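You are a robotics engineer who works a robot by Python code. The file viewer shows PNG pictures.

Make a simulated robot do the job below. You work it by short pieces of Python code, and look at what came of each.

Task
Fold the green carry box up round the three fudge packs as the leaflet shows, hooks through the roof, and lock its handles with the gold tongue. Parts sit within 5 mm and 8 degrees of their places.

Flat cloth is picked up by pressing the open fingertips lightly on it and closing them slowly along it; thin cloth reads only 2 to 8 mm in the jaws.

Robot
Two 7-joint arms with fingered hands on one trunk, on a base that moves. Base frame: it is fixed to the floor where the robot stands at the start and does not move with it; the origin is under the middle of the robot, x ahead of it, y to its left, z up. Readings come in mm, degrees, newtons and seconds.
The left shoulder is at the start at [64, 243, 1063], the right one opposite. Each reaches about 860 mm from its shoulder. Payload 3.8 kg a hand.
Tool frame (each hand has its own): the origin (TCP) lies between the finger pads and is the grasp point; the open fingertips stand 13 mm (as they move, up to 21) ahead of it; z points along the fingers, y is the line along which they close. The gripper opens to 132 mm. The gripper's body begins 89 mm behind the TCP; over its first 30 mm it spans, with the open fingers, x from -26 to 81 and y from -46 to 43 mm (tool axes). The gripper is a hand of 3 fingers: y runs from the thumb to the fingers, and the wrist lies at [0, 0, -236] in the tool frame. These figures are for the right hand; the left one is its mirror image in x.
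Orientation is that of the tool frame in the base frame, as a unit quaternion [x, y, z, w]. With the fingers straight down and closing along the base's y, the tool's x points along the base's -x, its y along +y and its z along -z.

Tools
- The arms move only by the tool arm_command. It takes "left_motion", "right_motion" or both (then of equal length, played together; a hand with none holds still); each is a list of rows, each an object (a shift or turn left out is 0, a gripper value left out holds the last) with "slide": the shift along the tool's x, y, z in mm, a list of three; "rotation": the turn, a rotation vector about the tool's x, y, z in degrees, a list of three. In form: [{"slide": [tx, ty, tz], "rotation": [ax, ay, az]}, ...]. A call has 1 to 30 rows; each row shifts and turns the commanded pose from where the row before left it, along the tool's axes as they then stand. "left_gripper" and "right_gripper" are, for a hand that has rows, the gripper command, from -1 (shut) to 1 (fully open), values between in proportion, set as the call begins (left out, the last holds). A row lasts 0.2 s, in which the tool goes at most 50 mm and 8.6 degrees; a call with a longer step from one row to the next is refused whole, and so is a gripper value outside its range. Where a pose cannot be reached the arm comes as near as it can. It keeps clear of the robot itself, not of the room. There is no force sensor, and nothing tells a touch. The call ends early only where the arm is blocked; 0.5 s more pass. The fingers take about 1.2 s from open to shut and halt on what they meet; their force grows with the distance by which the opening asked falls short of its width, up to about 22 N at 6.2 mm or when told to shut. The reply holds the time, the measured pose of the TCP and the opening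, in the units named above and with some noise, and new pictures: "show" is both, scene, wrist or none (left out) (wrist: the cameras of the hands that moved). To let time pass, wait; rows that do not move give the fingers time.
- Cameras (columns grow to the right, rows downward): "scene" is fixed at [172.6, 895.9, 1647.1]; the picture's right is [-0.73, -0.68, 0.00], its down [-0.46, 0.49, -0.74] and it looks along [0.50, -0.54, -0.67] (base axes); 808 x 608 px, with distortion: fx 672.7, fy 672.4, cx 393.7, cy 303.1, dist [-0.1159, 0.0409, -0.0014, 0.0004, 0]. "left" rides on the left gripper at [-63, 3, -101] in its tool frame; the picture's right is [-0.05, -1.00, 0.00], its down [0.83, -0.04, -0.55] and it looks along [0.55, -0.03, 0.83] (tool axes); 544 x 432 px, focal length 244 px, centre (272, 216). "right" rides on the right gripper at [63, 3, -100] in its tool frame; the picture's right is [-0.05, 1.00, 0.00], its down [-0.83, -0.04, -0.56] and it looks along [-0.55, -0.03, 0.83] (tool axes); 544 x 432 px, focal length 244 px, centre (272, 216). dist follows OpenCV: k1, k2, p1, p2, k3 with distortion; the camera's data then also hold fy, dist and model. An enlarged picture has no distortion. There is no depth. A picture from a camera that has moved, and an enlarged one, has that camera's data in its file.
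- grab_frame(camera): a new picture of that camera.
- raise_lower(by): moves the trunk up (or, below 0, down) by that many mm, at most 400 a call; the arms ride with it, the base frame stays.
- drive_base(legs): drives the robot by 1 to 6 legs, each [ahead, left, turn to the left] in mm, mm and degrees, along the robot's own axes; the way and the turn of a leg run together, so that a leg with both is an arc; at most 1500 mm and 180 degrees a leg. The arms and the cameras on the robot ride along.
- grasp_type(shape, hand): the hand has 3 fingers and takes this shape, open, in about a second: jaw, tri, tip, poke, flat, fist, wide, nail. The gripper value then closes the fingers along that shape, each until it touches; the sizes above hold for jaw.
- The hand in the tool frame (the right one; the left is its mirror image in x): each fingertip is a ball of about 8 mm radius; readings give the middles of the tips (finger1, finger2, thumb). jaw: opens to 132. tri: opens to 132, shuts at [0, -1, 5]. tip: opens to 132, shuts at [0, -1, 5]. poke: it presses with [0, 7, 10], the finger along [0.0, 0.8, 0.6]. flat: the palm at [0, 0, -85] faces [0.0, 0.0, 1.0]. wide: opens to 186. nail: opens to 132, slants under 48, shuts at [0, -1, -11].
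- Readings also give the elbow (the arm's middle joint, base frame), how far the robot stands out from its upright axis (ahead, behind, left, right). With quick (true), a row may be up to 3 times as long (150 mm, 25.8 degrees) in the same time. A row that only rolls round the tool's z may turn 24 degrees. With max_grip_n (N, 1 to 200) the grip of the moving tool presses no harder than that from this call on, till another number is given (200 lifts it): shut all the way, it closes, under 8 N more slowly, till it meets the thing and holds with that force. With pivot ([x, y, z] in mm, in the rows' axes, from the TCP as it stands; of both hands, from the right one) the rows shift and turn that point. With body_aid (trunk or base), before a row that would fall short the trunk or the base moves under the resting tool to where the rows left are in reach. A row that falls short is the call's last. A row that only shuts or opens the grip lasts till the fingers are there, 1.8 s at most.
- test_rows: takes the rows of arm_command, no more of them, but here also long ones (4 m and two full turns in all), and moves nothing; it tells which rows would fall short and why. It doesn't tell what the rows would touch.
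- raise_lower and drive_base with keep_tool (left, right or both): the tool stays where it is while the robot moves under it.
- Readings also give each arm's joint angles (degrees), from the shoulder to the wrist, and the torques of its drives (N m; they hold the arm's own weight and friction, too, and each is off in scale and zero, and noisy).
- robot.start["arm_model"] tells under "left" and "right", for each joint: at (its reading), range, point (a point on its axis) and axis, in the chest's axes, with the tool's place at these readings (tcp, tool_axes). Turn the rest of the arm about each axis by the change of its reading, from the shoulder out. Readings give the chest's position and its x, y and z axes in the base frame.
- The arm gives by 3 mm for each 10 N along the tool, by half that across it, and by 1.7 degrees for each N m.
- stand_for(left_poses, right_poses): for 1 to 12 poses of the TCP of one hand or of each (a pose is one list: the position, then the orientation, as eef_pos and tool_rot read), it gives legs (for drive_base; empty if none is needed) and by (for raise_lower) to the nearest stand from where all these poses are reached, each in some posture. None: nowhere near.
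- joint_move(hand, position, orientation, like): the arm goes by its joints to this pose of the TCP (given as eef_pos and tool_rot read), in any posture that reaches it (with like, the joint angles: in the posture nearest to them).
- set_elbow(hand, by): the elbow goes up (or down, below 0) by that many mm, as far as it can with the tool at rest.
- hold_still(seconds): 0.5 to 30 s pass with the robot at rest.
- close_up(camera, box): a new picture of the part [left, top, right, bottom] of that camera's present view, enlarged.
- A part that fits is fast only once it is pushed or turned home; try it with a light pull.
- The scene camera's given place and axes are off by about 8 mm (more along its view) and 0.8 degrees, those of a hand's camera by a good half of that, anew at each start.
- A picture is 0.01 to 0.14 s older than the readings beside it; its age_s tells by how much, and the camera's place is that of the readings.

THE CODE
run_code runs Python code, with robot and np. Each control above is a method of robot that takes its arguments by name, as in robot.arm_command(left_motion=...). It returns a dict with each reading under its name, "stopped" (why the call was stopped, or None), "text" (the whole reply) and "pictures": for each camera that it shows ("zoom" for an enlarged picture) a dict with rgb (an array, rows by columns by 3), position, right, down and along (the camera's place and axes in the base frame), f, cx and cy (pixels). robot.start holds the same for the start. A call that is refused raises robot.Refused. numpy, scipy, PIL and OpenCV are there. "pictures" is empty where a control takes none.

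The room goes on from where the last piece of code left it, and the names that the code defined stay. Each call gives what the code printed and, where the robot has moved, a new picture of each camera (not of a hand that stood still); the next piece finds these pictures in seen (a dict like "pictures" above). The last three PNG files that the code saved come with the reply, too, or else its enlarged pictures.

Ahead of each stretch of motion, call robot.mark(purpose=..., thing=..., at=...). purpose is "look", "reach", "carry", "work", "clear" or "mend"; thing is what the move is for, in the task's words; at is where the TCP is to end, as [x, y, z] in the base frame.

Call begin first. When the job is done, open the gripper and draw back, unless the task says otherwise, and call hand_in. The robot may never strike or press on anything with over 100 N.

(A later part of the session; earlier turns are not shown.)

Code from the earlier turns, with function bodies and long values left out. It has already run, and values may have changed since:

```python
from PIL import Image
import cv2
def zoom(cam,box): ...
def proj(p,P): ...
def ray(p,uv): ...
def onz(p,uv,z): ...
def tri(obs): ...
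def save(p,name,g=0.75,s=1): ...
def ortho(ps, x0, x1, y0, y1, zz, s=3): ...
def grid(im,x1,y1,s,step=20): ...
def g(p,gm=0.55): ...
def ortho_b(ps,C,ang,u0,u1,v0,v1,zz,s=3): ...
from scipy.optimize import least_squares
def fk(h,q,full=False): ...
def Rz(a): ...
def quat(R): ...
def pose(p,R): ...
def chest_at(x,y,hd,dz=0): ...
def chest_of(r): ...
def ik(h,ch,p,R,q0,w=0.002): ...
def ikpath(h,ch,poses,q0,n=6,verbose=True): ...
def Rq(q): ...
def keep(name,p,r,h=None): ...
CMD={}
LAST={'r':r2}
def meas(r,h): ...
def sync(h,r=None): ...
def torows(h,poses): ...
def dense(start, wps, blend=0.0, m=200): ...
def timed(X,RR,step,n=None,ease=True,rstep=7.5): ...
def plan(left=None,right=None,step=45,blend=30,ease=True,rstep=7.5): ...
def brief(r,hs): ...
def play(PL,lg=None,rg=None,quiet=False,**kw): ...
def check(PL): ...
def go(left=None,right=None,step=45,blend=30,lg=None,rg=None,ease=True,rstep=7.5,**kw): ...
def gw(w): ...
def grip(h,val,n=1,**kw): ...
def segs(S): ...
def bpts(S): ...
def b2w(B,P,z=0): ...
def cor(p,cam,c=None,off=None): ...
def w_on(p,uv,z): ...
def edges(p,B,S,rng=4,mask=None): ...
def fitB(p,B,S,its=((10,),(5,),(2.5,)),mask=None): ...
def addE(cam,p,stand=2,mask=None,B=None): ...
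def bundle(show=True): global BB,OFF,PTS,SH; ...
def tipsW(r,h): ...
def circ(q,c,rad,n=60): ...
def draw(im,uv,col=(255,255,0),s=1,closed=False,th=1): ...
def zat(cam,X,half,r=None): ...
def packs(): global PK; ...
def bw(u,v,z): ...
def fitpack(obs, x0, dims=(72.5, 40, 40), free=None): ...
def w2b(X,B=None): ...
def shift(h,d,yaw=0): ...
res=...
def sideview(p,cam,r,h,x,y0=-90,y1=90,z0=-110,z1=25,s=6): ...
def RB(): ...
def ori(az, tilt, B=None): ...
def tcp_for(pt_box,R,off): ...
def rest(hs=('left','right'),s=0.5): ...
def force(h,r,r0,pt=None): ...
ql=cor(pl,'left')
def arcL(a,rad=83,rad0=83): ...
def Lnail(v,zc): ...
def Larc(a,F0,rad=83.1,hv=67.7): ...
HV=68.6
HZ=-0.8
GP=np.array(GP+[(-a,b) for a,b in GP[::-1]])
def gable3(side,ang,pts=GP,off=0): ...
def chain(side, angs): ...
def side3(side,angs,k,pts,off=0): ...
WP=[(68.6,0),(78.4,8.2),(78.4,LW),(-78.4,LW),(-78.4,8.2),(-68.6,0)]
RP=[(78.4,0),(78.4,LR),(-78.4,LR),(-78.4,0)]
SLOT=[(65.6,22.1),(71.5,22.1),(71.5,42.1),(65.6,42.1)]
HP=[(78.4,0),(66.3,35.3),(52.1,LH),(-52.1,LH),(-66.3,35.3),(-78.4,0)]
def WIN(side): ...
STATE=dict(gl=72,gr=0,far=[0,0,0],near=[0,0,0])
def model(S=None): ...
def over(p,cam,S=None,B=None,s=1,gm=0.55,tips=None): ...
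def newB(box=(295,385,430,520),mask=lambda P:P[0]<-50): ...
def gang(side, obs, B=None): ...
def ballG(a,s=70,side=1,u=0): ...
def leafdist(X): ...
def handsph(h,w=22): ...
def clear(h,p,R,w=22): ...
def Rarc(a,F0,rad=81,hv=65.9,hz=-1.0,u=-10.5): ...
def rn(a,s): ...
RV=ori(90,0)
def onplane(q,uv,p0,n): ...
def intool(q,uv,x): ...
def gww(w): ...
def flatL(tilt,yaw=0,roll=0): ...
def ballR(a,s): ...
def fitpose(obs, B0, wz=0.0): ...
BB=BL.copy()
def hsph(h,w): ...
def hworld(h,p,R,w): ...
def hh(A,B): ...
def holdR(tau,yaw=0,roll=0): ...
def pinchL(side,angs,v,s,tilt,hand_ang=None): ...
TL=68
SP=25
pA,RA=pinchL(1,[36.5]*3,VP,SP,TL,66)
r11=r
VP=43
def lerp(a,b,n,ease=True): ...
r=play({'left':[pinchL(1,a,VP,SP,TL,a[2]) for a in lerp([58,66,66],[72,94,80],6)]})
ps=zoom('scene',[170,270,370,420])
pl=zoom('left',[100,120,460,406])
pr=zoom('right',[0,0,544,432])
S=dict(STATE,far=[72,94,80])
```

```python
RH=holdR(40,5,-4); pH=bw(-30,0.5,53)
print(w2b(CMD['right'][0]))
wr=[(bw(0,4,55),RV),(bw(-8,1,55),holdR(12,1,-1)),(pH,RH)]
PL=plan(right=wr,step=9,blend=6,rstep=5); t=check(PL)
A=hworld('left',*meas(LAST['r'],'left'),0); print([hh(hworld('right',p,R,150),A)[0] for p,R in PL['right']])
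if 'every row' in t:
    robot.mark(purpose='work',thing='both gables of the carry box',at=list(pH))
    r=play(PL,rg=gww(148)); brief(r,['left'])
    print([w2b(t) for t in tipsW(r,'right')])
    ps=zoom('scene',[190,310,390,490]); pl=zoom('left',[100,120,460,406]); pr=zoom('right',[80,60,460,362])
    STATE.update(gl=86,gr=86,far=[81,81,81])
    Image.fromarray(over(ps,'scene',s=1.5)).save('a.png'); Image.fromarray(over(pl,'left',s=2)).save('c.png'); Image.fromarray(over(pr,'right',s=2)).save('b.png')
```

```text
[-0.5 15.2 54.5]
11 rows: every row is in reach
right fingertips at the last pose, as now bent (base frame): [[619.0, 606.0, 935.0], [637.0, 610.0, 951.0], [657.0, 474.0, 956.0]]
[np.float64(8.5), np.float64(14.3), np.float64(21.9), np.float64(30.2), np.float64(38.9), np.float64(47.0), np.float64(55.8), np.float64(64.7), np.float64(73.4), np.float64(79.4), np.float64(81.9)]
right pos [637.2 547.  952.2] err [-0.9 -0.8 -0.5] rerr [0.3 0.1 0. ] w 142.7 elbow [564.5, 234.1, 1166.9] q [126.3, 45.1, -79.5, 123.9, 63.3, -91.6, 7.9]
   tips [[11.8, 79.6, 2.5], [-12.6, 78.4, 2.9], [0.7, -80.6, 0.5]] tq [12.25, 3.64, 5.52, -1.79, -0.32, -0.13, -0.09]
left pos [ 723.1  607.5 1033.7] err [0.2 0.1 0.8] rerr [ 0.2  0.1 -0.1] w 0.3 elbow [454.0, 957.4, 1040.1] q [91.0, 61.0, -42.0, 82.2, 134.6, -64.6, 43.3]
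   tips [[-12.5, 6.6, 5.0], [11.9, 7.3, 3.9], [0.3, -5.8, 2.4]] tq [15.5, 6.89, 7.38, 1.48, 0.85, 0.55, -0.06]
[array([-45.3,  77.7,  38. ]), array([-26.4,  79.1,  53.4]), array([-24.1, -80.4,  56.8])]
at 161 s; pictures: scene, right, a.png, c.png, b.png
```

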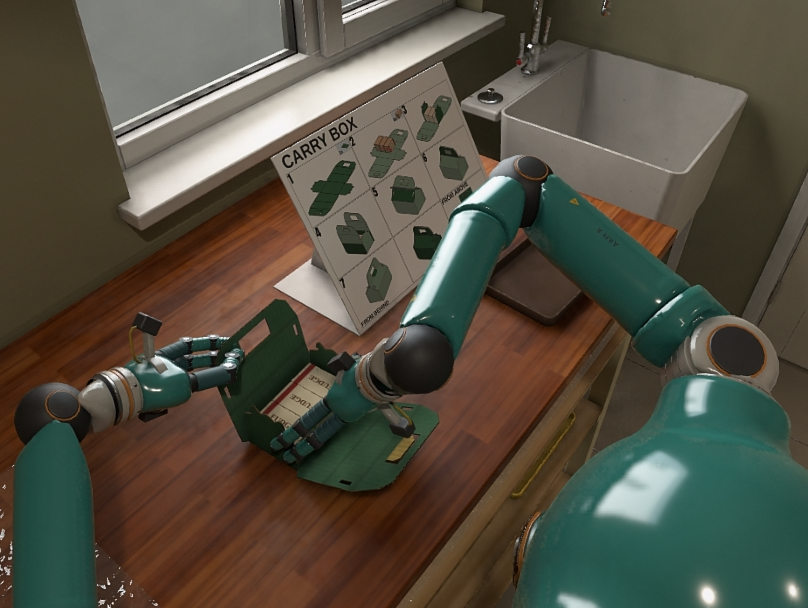

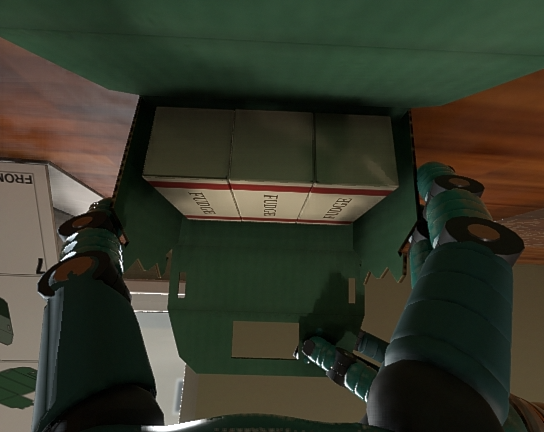

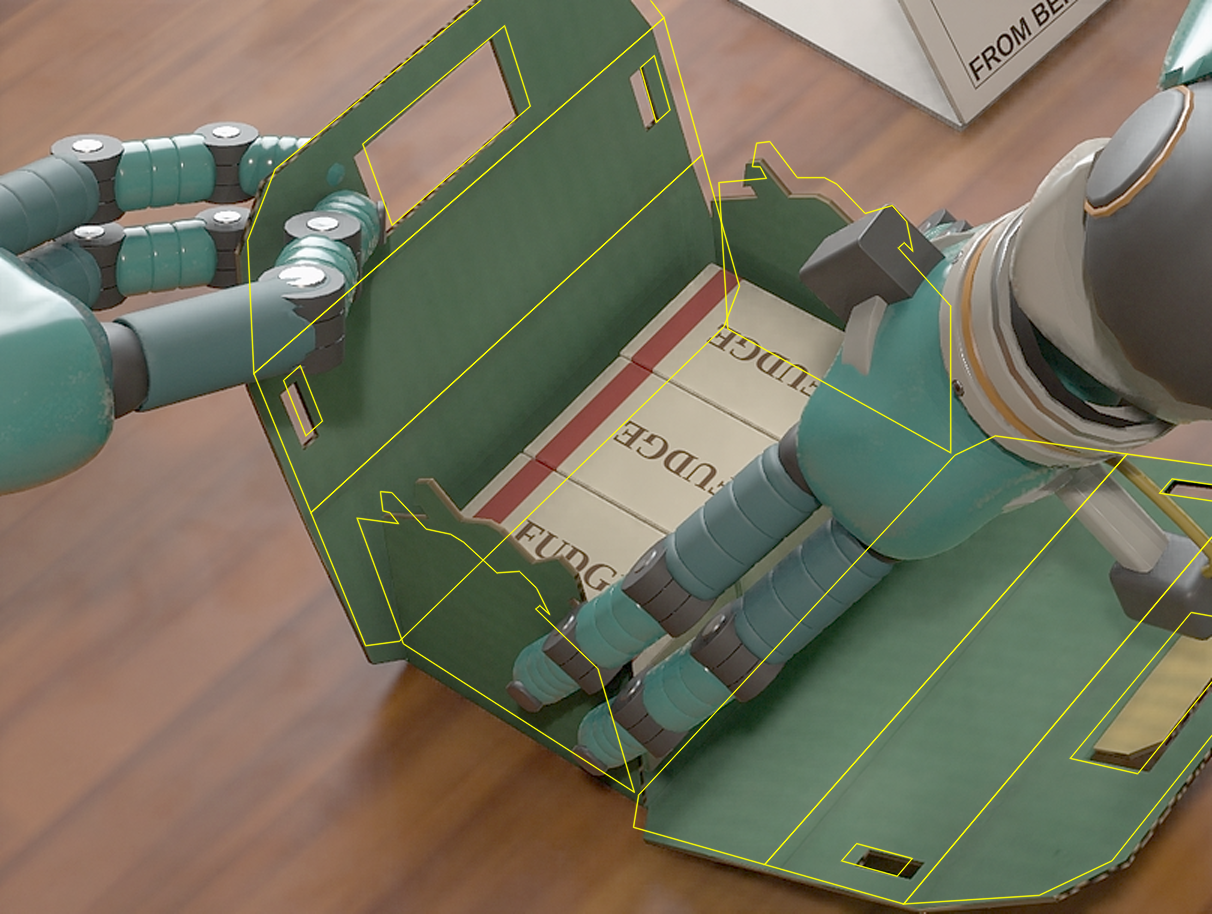

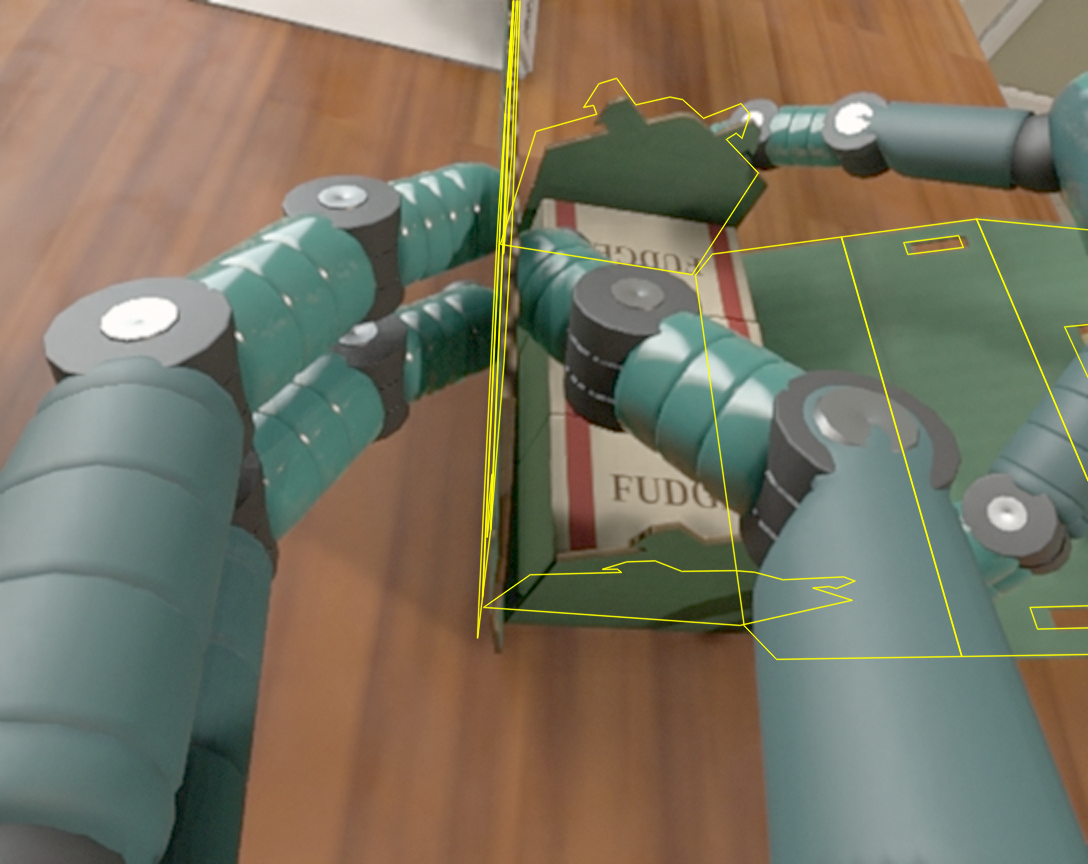

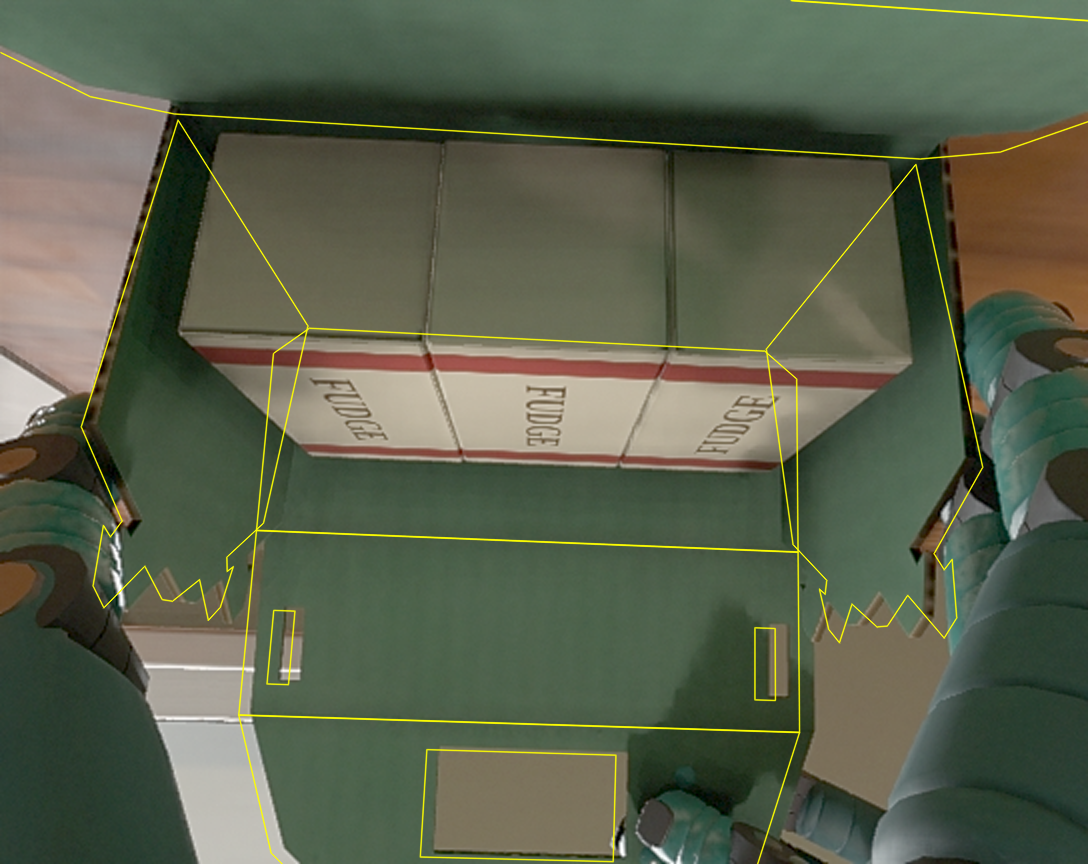

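```python
import inspect
print(BB, STATE)
pr=robot.grab_frame(camera='right')['pictures']['right']
pl=robot.grab_frame(camera='left')['pictures']['left']
ps=robot.grab_frame(camera='scene')['pictures']['scene']
from PIL import Image
Image.fromarray(pr['rgb']).resize((1088,864),Image.LANCZOS).save('r.png')
Image.fromarray(pl['rgb']).resize((1088,864),Image.LANCZOS).save('l.png')
Image.fromarray(ps['rgb']).save('s.png')
```

```text
[667.8 551.6 899.7   8.3] {'gl': 86, 'gr': 86, 'far': [81, 81, 81], 'near': [27.5, 27.5, 27.5]}
at 161 s; pictures: r.png, l.png, s.png
```

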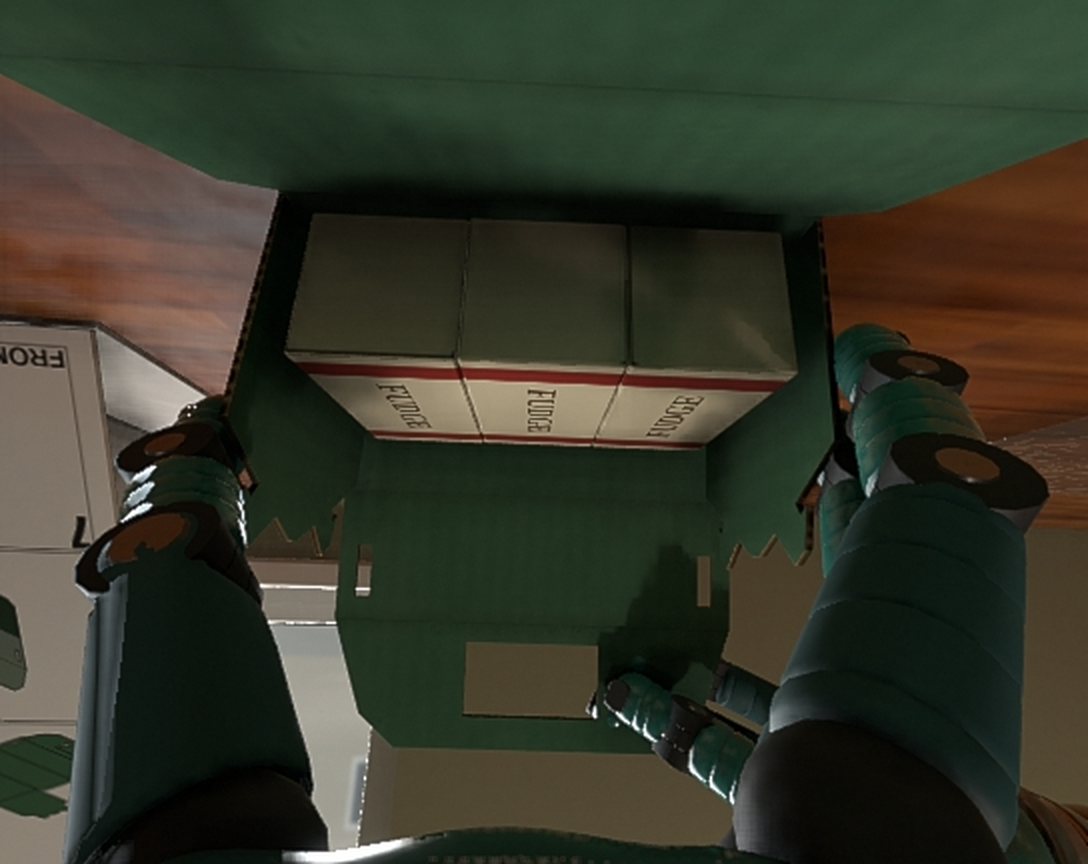

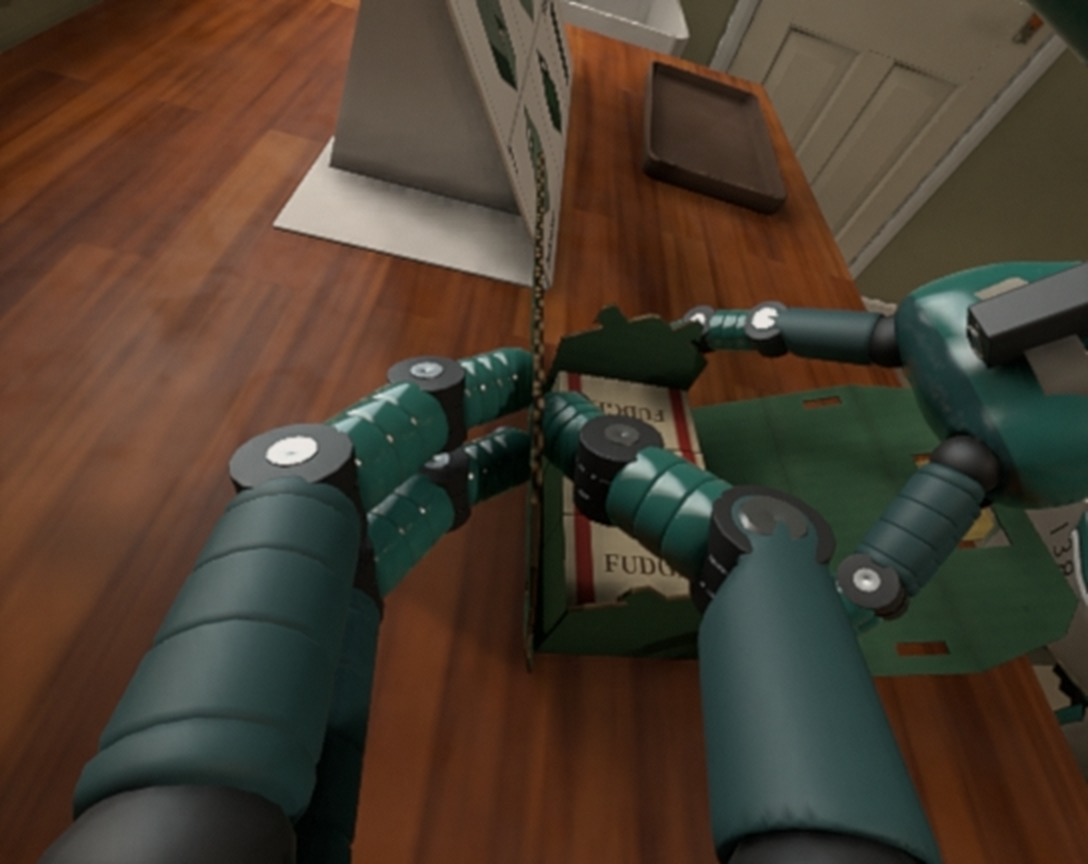

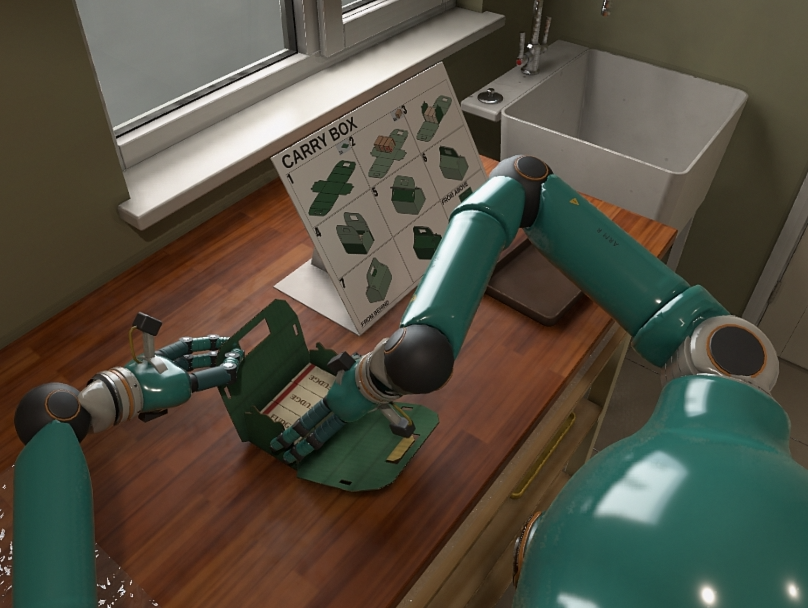

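```python
print(GP,SLOT,WP,RP,HP,WIN,HV,HZ)
z1=zoom('right',[100,70,270,310]); z2=zoom('right',[280,70,450,310])
print(z1['rgb'].shape)
Image.fromarray(g(z1,0.5)).save('a.png'); Image.fromarray(g(z2,0.5)).save('b.png')
Image.fromarray(over(pr,'right',s=2)).save('c.png')
```

```text
[[ 41.4   0. ]
 [ 41.4  59.3]
 [ 23.4  71. ]
 [ 25.5  74.2]
 [ 28.4  72.7]
 [ 26.4  82.7]
 [ 21.5  86. ]
 [ 12.   77.6]
 [  2.2  83.1]
 [ -2.2  83.1]
 [-12.   77.6]
 [-21.5  86. ]
 [-26.4  82.7]
 [-28.4  72.7]
 [-25.5  74.2]
 [-23.4  71. ]
 [-41.4  59.3]
 [-41.4   0. ]] [(65.6, 22.1), (71.5, 22.1), (71.5, 42.1), (65.6, 42.1)] [(68.6, 0), (78.4, 8.2), (78.4, 60.2), (-78.4, 60.2), (-78.4, 8.2), (-68.6, 0)] [(78.4, 0), (78.4, 50.6), (-78.4, 50.6), (-78.4, 0)] [(78.4, 0), (66.3, 35.3), (52.1, 47.4), (-52.1, 47.4), (-66.3, 35.3), (-78.4, 0)] <function WIN at 0x7f4305a55800> 68.6 -0.8
(432, 544, 3)
at 161 s; pictures: a.png, b.png, c.png
```

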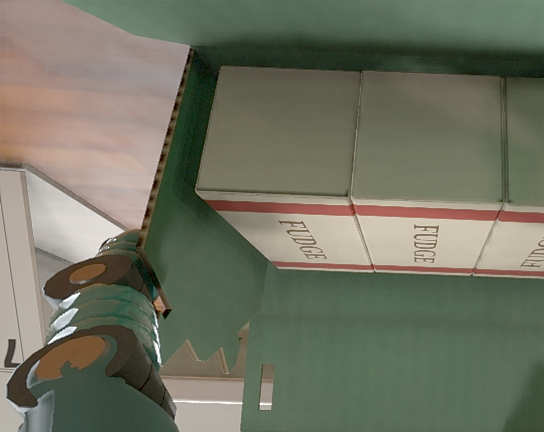

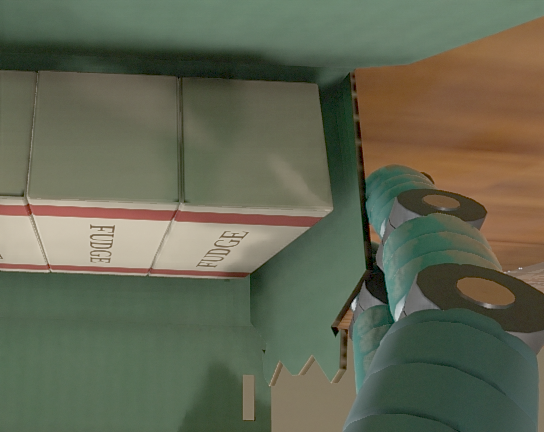

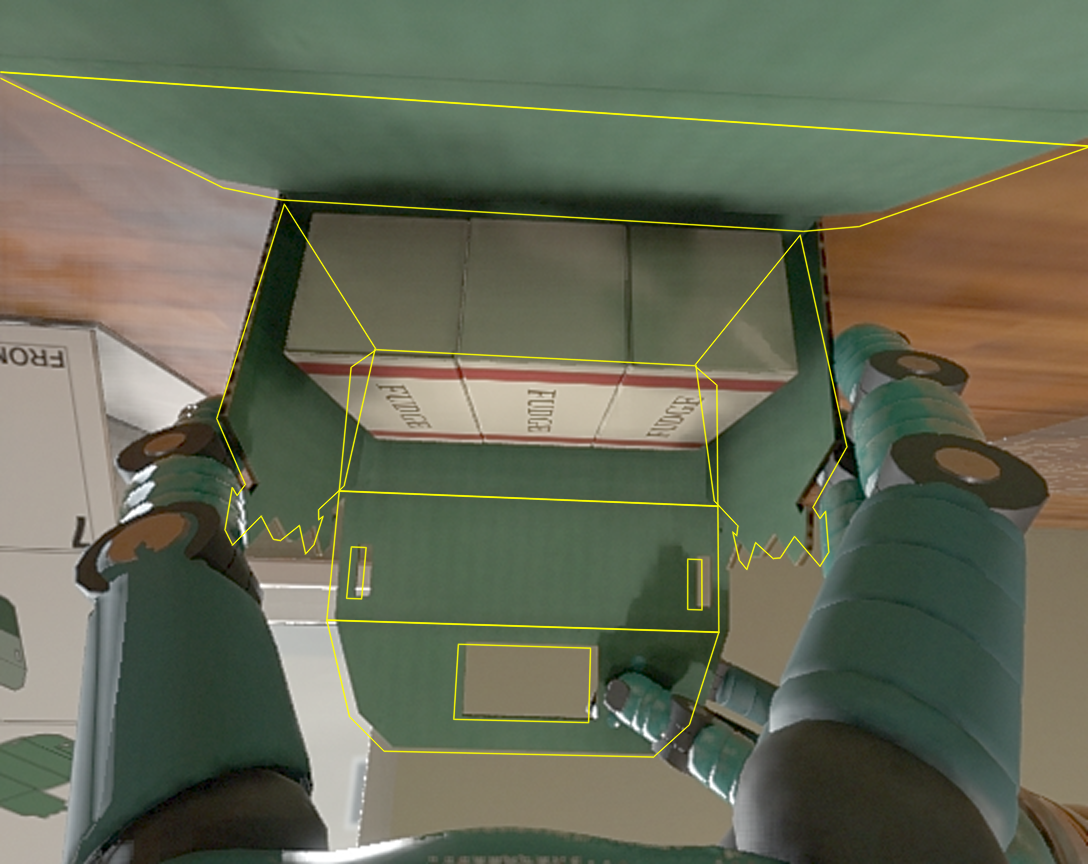

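```python
def crop(p,box,s=6,gm=0.5,name=None,grid=10):
    im=g(p,gm)[box[1]:box[3],box[0]:box[2]]
    im=cv2.resize(im,None,fx=s,fy=s,interpolation=cv2.INTER_CUBIC).copy()
    for x in range((box[0]//grid+1)*grid,box[2],grid):
        X=int((x-box[0]+0.5)*s); cv2.line(im,(X,0),(X,8),(255,255,0),1); 
        if x%(2*grid)==0: cv2.putText(im,str(x),(X-12,20),0,0.4,(255,255,0),1)
    for y in range((box[1]//grid+1)*grid,box[3],grid):
        Y=int((y-box[1]+0.5)*s); cv2.line(im,(0,Y),(8,Y),(255,255,0),1); 
        if y%(2*grid)==0: cv2.putText(im,str(y),(10,Y+4),0,0.4,(255,255,0),1)
    if name: Image.fromarray(im).save(name)
    return im
qr=cor(pr,'right')
def P2(x,y): return np.array([(x+0.5)/2-0.5,(y+0.5)/2-0.5])
obs=[(('near',0,(-68.6,0)),P2(279,190)),(('near',0,(68.6,0)),P2(820,216)),(('near',0,(-78.4,8.2)),P2(216,178)),(('near',0,(78.4,8.2)),P2(885,209)),
(('far',2,(-26.3,7.6)),P2(466,642)),(('far',2,(26.3,7.6)),P2(599,646)),(('far',2,(-26.3,35.4)),P2(463,715)),
(('far',1,(-65.6,22.1)),P2(371,545)),(('far',1,(-65.6,42.1)),P2(370,596)),(('far',1,(65.6,22.1)),P2(698,556)),(('far',1,(65.6,42.1)),P2(697,605)),
(('far',2,(-52.1,47.4)),P2(394,746)),(('far',2,(-66.3,35.3)),P2(358,711)),(('far',2,(-78.4,0)),P2(336,619))]
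def fitall(obs_by_q,B0,S0,free,wz=1.0,wB=0.0):
    # obs_by_q: list of (q,[(key,uv)]); free: list of state keys e.g. ('far',0),('gl',)
    def unpack(x):
        S={k:(list(v) if isinstance(v,(list,tuple,np.ndarray)) else v) for k,v in S0.items()}
        for f,val in zip(free,x[4:]):
            if len(f)==1: S[f[0]]=val
            elif f[1]=='all': S[f[0]]=[val]*3
            else: S[f[0]][f[1]]=val
        return x[:4],S
    def pt(key,S):
        if key[0] in('far','near'): return side3(1 if key[0]=='far' else -1,S[key[0]],key[1],[key[2]],*(key[3:]))[0]
        if key[0] in('gl','gr'): return gable3(1 if key[0]=='gl' else -1,S[key[0]],[key[1]],*(key[2:]))[0]
        return np.array(key[1],float)
    def f(x):
        B,S=unpack(x); res=[]
        for q,obs in obs_by_q:
            for key,uv in obs:
                X=b2w(B,pt(key,S)[None]); res+=list((proj(q,X)[0]-uv)*np.linalg.norm(X[0]-q['position'])/q['f'])
        return np.r_[res,wz*(B[2]-B0[2]),wB*(B[[0,1,3]]-np.array(B0)[[0,1,3]])]
    x0=np.r_[B0,[ (S0[f_[0]] if len(f_)==1 else S0[f_[0]][0 if f_[1]=='all' else f_[1]]) for f_ in free]]
    s=least_squares(f,x0); B,S=unpack(s.x); return B,S,np.round(s.fun[:-4],1)
B,S,res=fitall([(qr,obs)],BB,STATE,[('far','all'),('near','all')]); print(B,S,res, w2b(BB,B[None,:3]))
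B,S,res=fitall([(qr,obs)],BB,STATE,[('far',0),('far',1),('far',2),('near','all')],wz=0.2); print(B,S,res, w2b(BB,B[None,:3]))
crop(pr,(100,190,200,310),8,name='a.png'); crop(pr,(335,190,435,310),8,name='b.png')
```

```text
Traceback (most recent call last):
  File "code90", line 39, in <module>
    B,S,res=fitall([(qr,obs)],BB,STATE,[('far','all'),('near','all')]); print(B,S,res, w2b(BB,B[None,:3]))
                                                                                       ~~~^^^^^^^^^^^^^^^
  File "code26", line 4, in w2b
    return (np.array(X,float)-B[:3])@Rz(B[3])
            ~~~~~~~~~~~~~~~~~^~~~~~
ValueError: operands could not be broadcast together with shapes (4,) (1,3)
at 161 s; pictures: none, as the robot has not moved
```

```python
B,S,res=fitall([(qr,obs)],BB,STATE,[('far','all'),('near','all')]); print(B,S,res, w2b(BB,B[:3]) if False else (B[:3]-BB[:3])@RB())
B2,S2,res=fitall([(qr,obs)],BB,STATE,[('far',0),('far',1),('far',2),('near','all')],wz=0.2); print(B2,S2,res,(B2[:3]-BB[:3])@RB())
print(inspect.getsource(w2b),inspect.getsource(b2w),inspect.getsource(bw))
crop(pr,(100,190,200,310),8,name='a.png'); crop(pr,(335,190,435,310),8,name='b.png')
```

```text
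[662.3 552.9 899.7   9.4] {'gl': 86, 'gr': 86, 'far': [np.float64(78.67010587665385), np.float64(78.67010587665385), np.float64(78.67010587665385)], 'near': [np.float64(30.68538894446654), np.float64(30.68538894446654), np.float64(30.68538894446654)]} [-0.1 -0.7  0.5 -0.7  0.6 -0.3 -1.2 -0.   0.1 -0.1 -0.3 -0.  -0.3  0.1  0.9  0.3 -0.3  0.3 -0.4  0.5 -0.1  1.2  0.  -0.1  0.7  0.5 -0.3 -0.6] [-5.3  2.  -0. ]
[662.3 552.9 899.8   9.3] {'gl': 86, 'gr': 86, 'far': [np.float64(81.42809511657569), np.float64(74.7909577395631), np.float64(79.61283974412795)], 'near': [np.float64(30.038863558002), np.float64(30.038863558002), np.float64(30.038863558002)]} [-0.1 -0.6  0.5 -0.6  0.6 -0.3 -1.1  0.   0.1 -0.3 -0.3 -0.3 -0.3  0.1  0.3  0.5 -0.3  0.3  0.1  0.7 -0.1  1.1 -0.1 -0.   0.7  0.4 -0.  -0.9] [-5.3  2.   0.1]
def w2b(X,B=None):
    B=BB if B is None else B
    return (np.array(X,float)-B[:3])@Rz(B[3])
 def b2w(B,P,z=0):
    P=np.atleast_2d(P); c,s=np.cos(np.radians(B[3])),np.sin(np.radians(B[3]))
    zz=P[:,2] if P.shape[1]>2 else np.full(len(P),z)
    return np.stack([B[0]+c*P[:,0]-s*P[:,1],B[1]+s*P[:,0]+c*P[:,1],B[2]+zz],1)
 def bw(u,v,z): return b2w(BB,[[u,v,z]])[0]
at 161 s; pictures: a.png, b.png
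```

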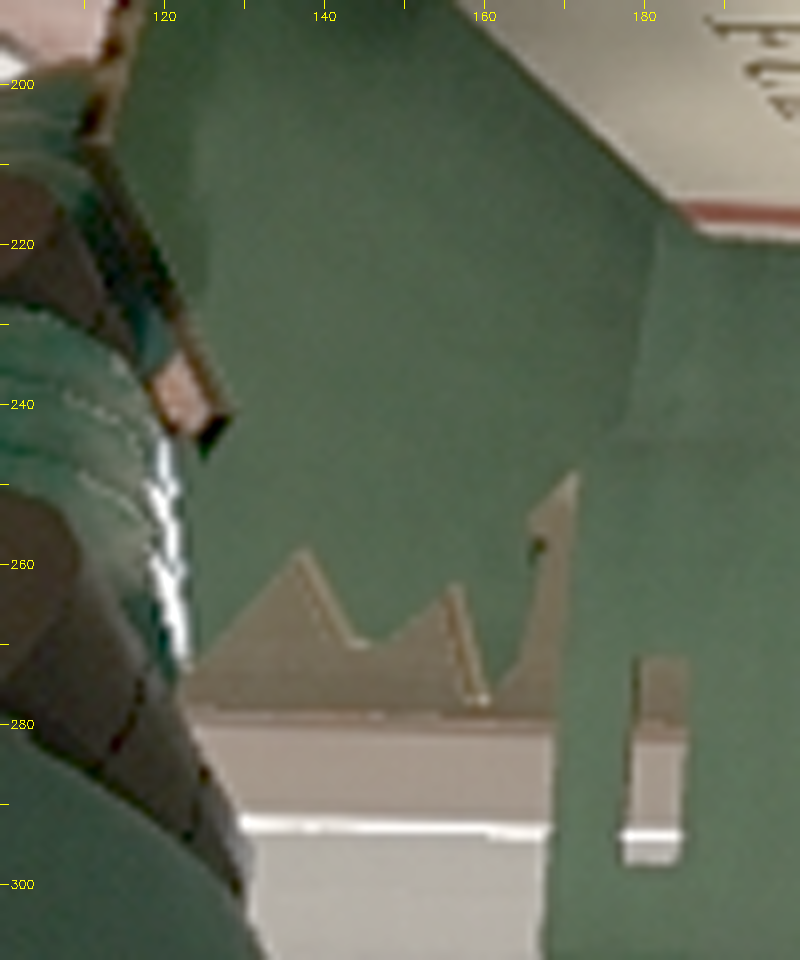

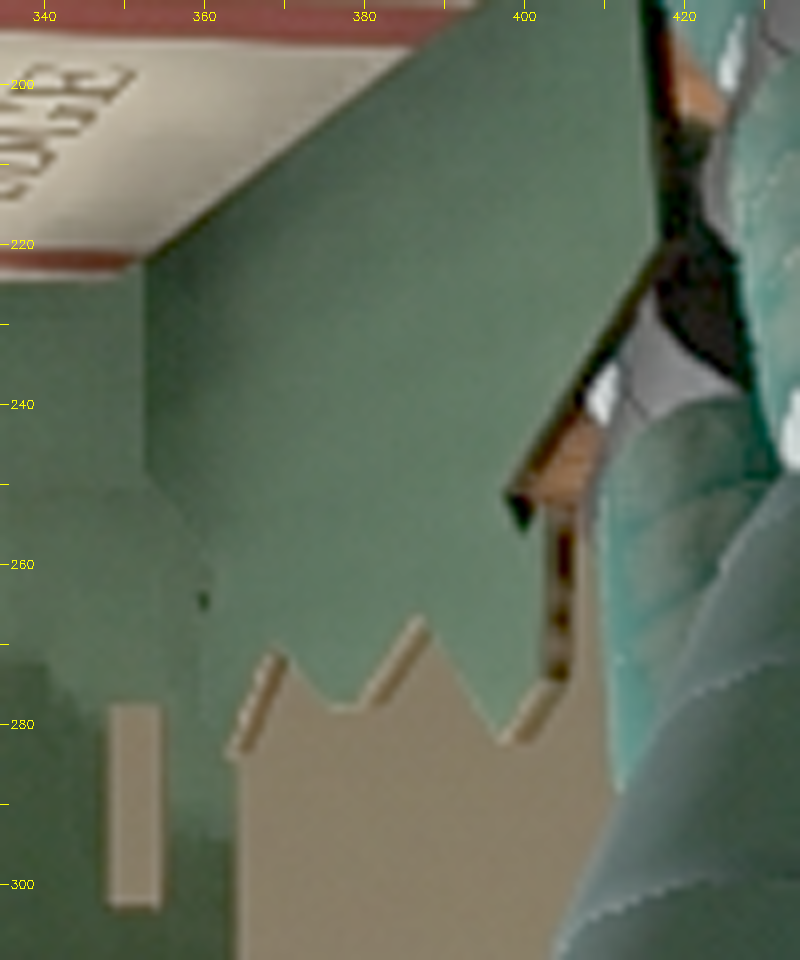

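```python
og=[(('gr',(0,83.1),-.4),(145.5,270.5)),(('gr',(-12,77.6),-.4),(137.5,258)),(('gr',(12,77.6),-.4),(156,263)),(('gr',(21.5,86),-.4),(160,277.5)),(('gr',(-41.4,59.3),0),(111,207)),(('gr',(-23.4,71),-.4),(128.5,242)),
(('gl',(0,83.1),-.4),(377.5,278.5)),(('gl',(-12,77.6),-.4),(387.5,266.5)),(('gl',(12,77.6),-.4),(369.5,271)),(('gl',(21.5,86),-.4),(364,284)),(('gl',(-21.5,86),-.4),(398,282)),(('gl',(-41.4,59.3),0),(418,219)),(('gl',(-23.4,71),-.4),(398,251))]
B,S,res=fitall([(qr,obs+[(k,np.array(v)) for k,v in og])],BB,STATE,[('far','all'),('near','all'),('gl',),('gr',)]); print(B,S,res,(B[:3]-BB[:3])@RB())
for nm,uv,z in [('nr top',P2(285,354),41),('nl top',P2(796,375),41),('nr bot',P2(315,212),0),('nl bot',P2(780,232),0),('fr top',P2(375,438),41),('fl top',P2(705,448),41),('n seam1',P2(457,358),41),('n seam2',P2(630,365),41),('n seam1 b',P2(471,219),0),('n seam2 b',P2(629,225),0)]:
    print(nm,w2b(onz(qr,uv,899.7+z),B))
Image.fromarray(over(pr,'right',S,B,s=2)).save('c.png')
Image.fromarray(over(pl,'left',S,B,s=2)).save('b.png')
```

```text
[662.2 552.8 899.9   9.3] {'gl': np.float64(93.34848303010253), 'gr': np.float64(88.64673500454849), 'far': [np.float64(78.43902470666805), np.float64(78.43902470666805), np.float64(78.43902470666805)], 'near': [np.float64(29.944987607103787), np.float64(29.944987607103787), np.float64(29.944987607103787)]} [-0.3 -0.5  0.5 -0.5  0.4 -0.3 -1.1  0.   0.1 -0.  -0.4  0.1 -0.3  0.1  0.9  0.5 -0.2  0.5 -0.5  0.7 -0.3  1.3  0.1 -0.1  0.9  0.5 -0.2 -0.5  0.
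 -0.2 -0.3 -0.1  0.2 -0.3  0.  -0.2  0.2  0.  -0.1 -0.3  0.4 -0.3  0.1  0.1 -0.1 -0.7 -0.2  0.  -0.2  0.1  0.2  0.1 -0.   0.1] [-5.4  2.   0.2]
nr top [-35.4 -62.8  40.8]
nl top [-35.7  60.9  40.8]
nr bot [-35.7 -62.4  -0.2]
nl bot [-36.4  61.   -0.2]
fr top [ 37.4 -63.3  40.8]
fl top [33.2 62.4 40.8]
n seam1 [-37.2 -21.4  40.8]
n seam2 [-37.4  19.9  40.8]
n seam1 b [-35.8 -21.3  -0.2]
n seam2 b [-36.4  20.6  -0.2]
at 161 s; pictures: c.png, b.png
```

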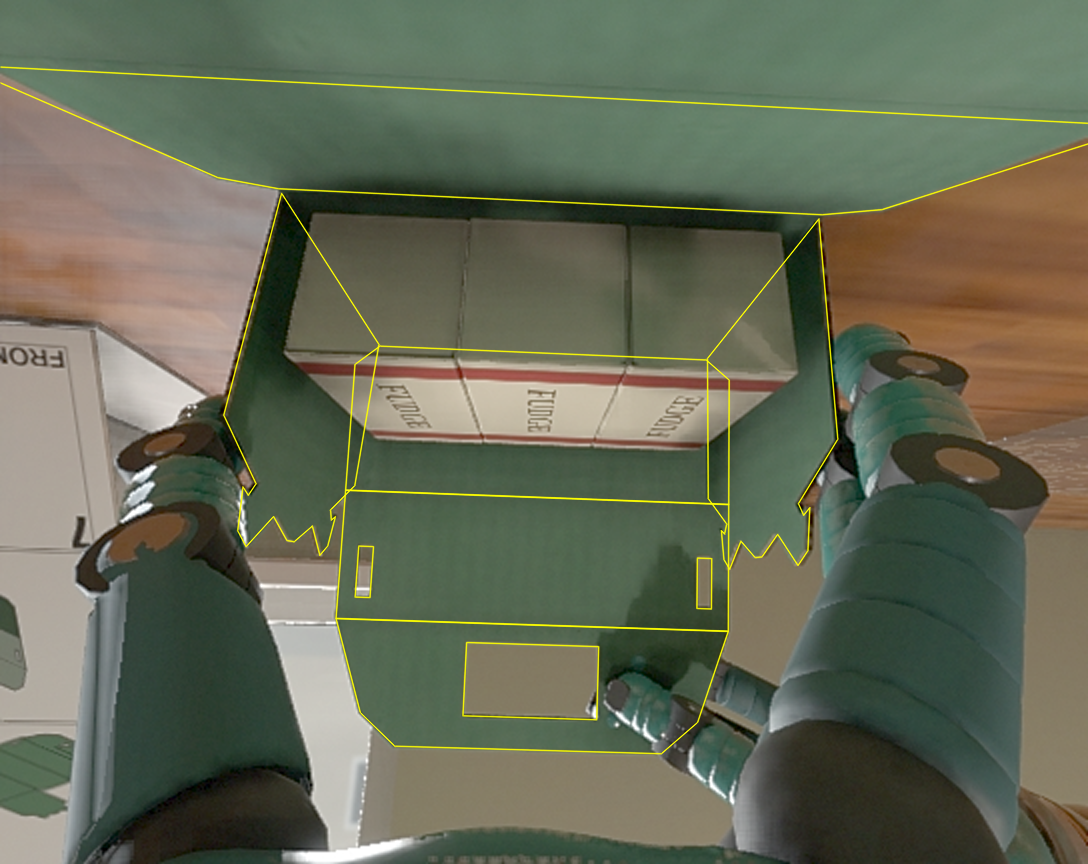

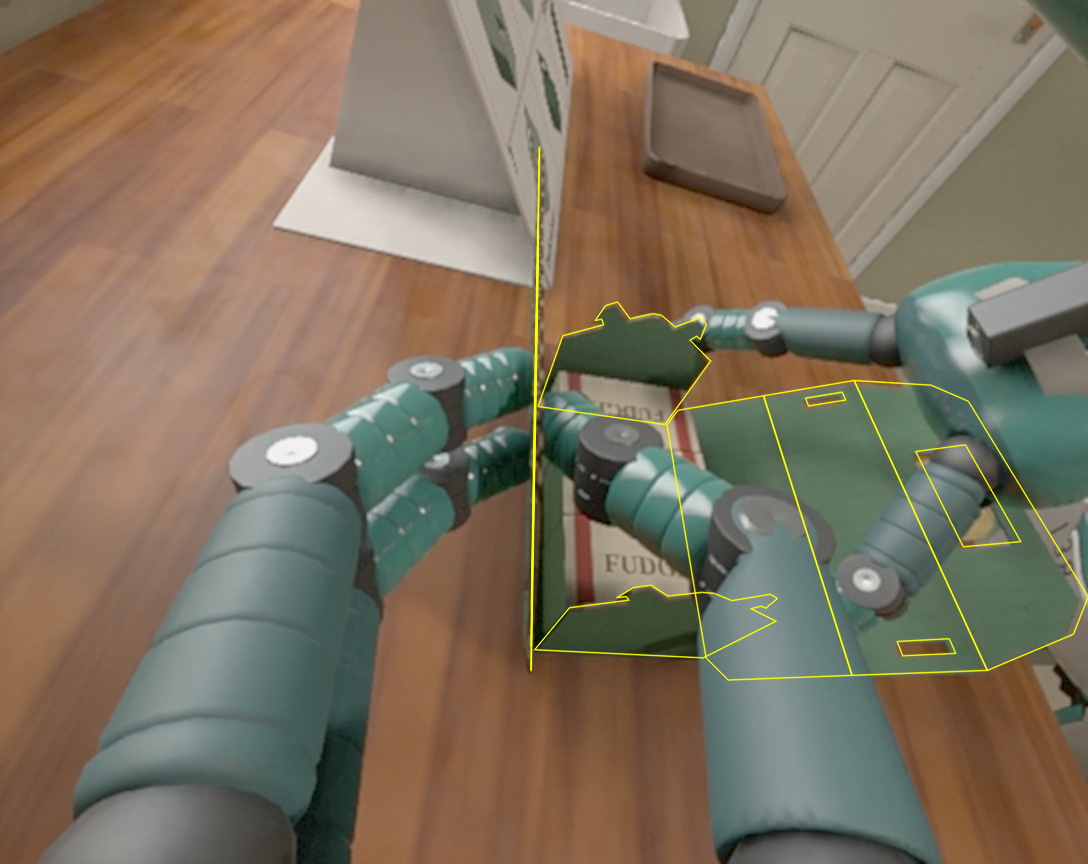

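```python
BB_old=BB.copy(); BB=np.array([B[0],B[1],899.7,B[3]]); STATE.update(S)
r=LAST['r']
for h in('left','right'):
    p,R=meas(r,h); print(h,'meas',w2b(p),'cmd',w2b(CMD[h][0]),'tips',w2b(tipsW(r,h)))
    print(np.round(RB().T@R,3))
p,R=meas(r,'left'); pp=w2b(p+R@[0,0,4.5]); P,d=chain(1,STATE['far'])[2]; print('pinch',pp,'s',(pp[[0,2]]-P)@d,'n',(pp[[0,2]]-P)@[d[1],-d[0]])
pc=w2b(CMD['left'][0]+CMD['left'][1]@[0,0,4.5]); print(pc,(pc[[0,2]]-P)@d)
print(r['left_joint torques'],r['right_joint torques'])
for a in ([74,100,88],[73,112,92],[78,128,90],[83,138,90],[86,147,90],[90,147,90]):
    print(a,w2b(pinchL(1,a,pp[1],24,TL)[0]))
```

```text
left meas [ 69.   44.1 134. ] cmd [ 68.8  44.  133.2] tips [[ 77.   34.6 142.4]
 [ 74.   44.9 120.4]
 [ 63.   42.1 133.9]]
[[-0.2  1.  -0.1]
 [ 0.4 -0.  -0.9]
 [-0.9 -0.2 -0.4]]
right meas [-25.6  -1.7  52.5] cmd [-24.7  -1.   53. ] tips [[-38.5  76.5  38. ]
 [-19.6  77.6  53.4]
 [-20.2 -82.   56.8]]
[[-0.8 -0.1  0.6]
 [-0.1  1.  -0. ]
 [-0.6 -0.1 -0.8]]
pinch [ 68.6  39.9 132.3] s 24.770156171908422 n -1.5313627827000866
[ 68.4  39.8 131.6] 23.977986231670442
[15.5, 6.89, 7.38, 1.48, 0.85, 0.55, -0.06] [12.25, 3.64, 5.52, -1.79, -0.32, -0.13, -0.09]
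[74, 100, 88] [ 51.6  44.1 132.6]
[73, 112, 92] [ 40.6  44.1 129.4]
[78, 128, 90] [ 24.3  44.1 123.6]
[83, 138, 90] [ 12.6  44.1 118.5]
[86, 147, 90] [  4.7  44.1 112.5]
[90, 147, 90] [  0.5  44.1 112.6]
at 161 s; pictures: none, as the robot has not moved
```

```python
VP=40; SP=24.8
r0=LAST['r']
def pl_(a,dz=0,du=0,ha=None):
    p,R=pinchL(1,a,VP,SP,TL,ha); return (p+RB()@[du,0,dz],R)
W=[pl_([75,92,86],-3),pl_([73,106,90],-2.5),pl_([76,122,90],-2)]
pr_,RR=CMD['right']; tgtR=(pr_+RB()@[0,3.0,0],Rz(0.5)@RR)
print(hh(hworld('left',*W[-1],2),hworld('right',*tgtR,146)))
robot.mark(purpose='work',thing='far roof of the carry box',at=W[-1][0].tolist())
r=go(left=W,right=[tgtR],step=9,blend=6,rg=gww(151),rstep=3)
print(force('left',r,r0))
def look(S=None,B=None,s=2,scene=False):
    global pr,pl,qr,ql
    pr=robot.grab_frame(camera='right')['pictures']['right']; pl=robot.grab_frame(camera='left')['pictures']['left']
    qr=cor(pr,'right'); ql=cor(pl,'left')
    Image.fromarray(over(pr,'right',S,B,s=s)).save('r.png'); Image.fromarray(over(pl,'left',S,B,s=s)).save('l.png')
STATE.update(gl=90,gr=90,far=[76,122,90]); look()
```

```text
(np.float64(38.1), 34, 19)
left pos [ 684.1  601.3 1034.1] err [-1.2 -0.1  9.4] rerr [-0.5 -0.8 -0.1] w 0.3 elbow [417.4, 991.9, 1042.3] q [84.8, 68.3, -40.0, 99.0, 131.5, -52.4, 40.8]
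   tips [[-11.9, 5.9, 4.8], [12.1, 7.3, 4.8], [0.3, -5.8, 2.4]] tq [5.95, 7.47, 0.14, 0.03, -1.51, -1.71, 0.06]
right pos [637.2 551.  952.9] err [-0.4  0.2  0.2] rerr [ 0.3  0.1 -0.1] w 148.7 elbow [560.7, 235.6, 1168.1] q [126.3, 44.7, -80.2, 123.4, 62.9, -90.8, 7.7]
   tips [[12.8, 83.6, -0.6], [-11.8, 84.7, -0.1], [-0.1, -84.5, -1.7]] tq [13.88, 3.56, 5.75, -1.65, -0.59, -0.17, 0.01]
[-1.5 -3.2 16.3]
at 164 s; pictures: scene, right, left, r.png, l.png
```

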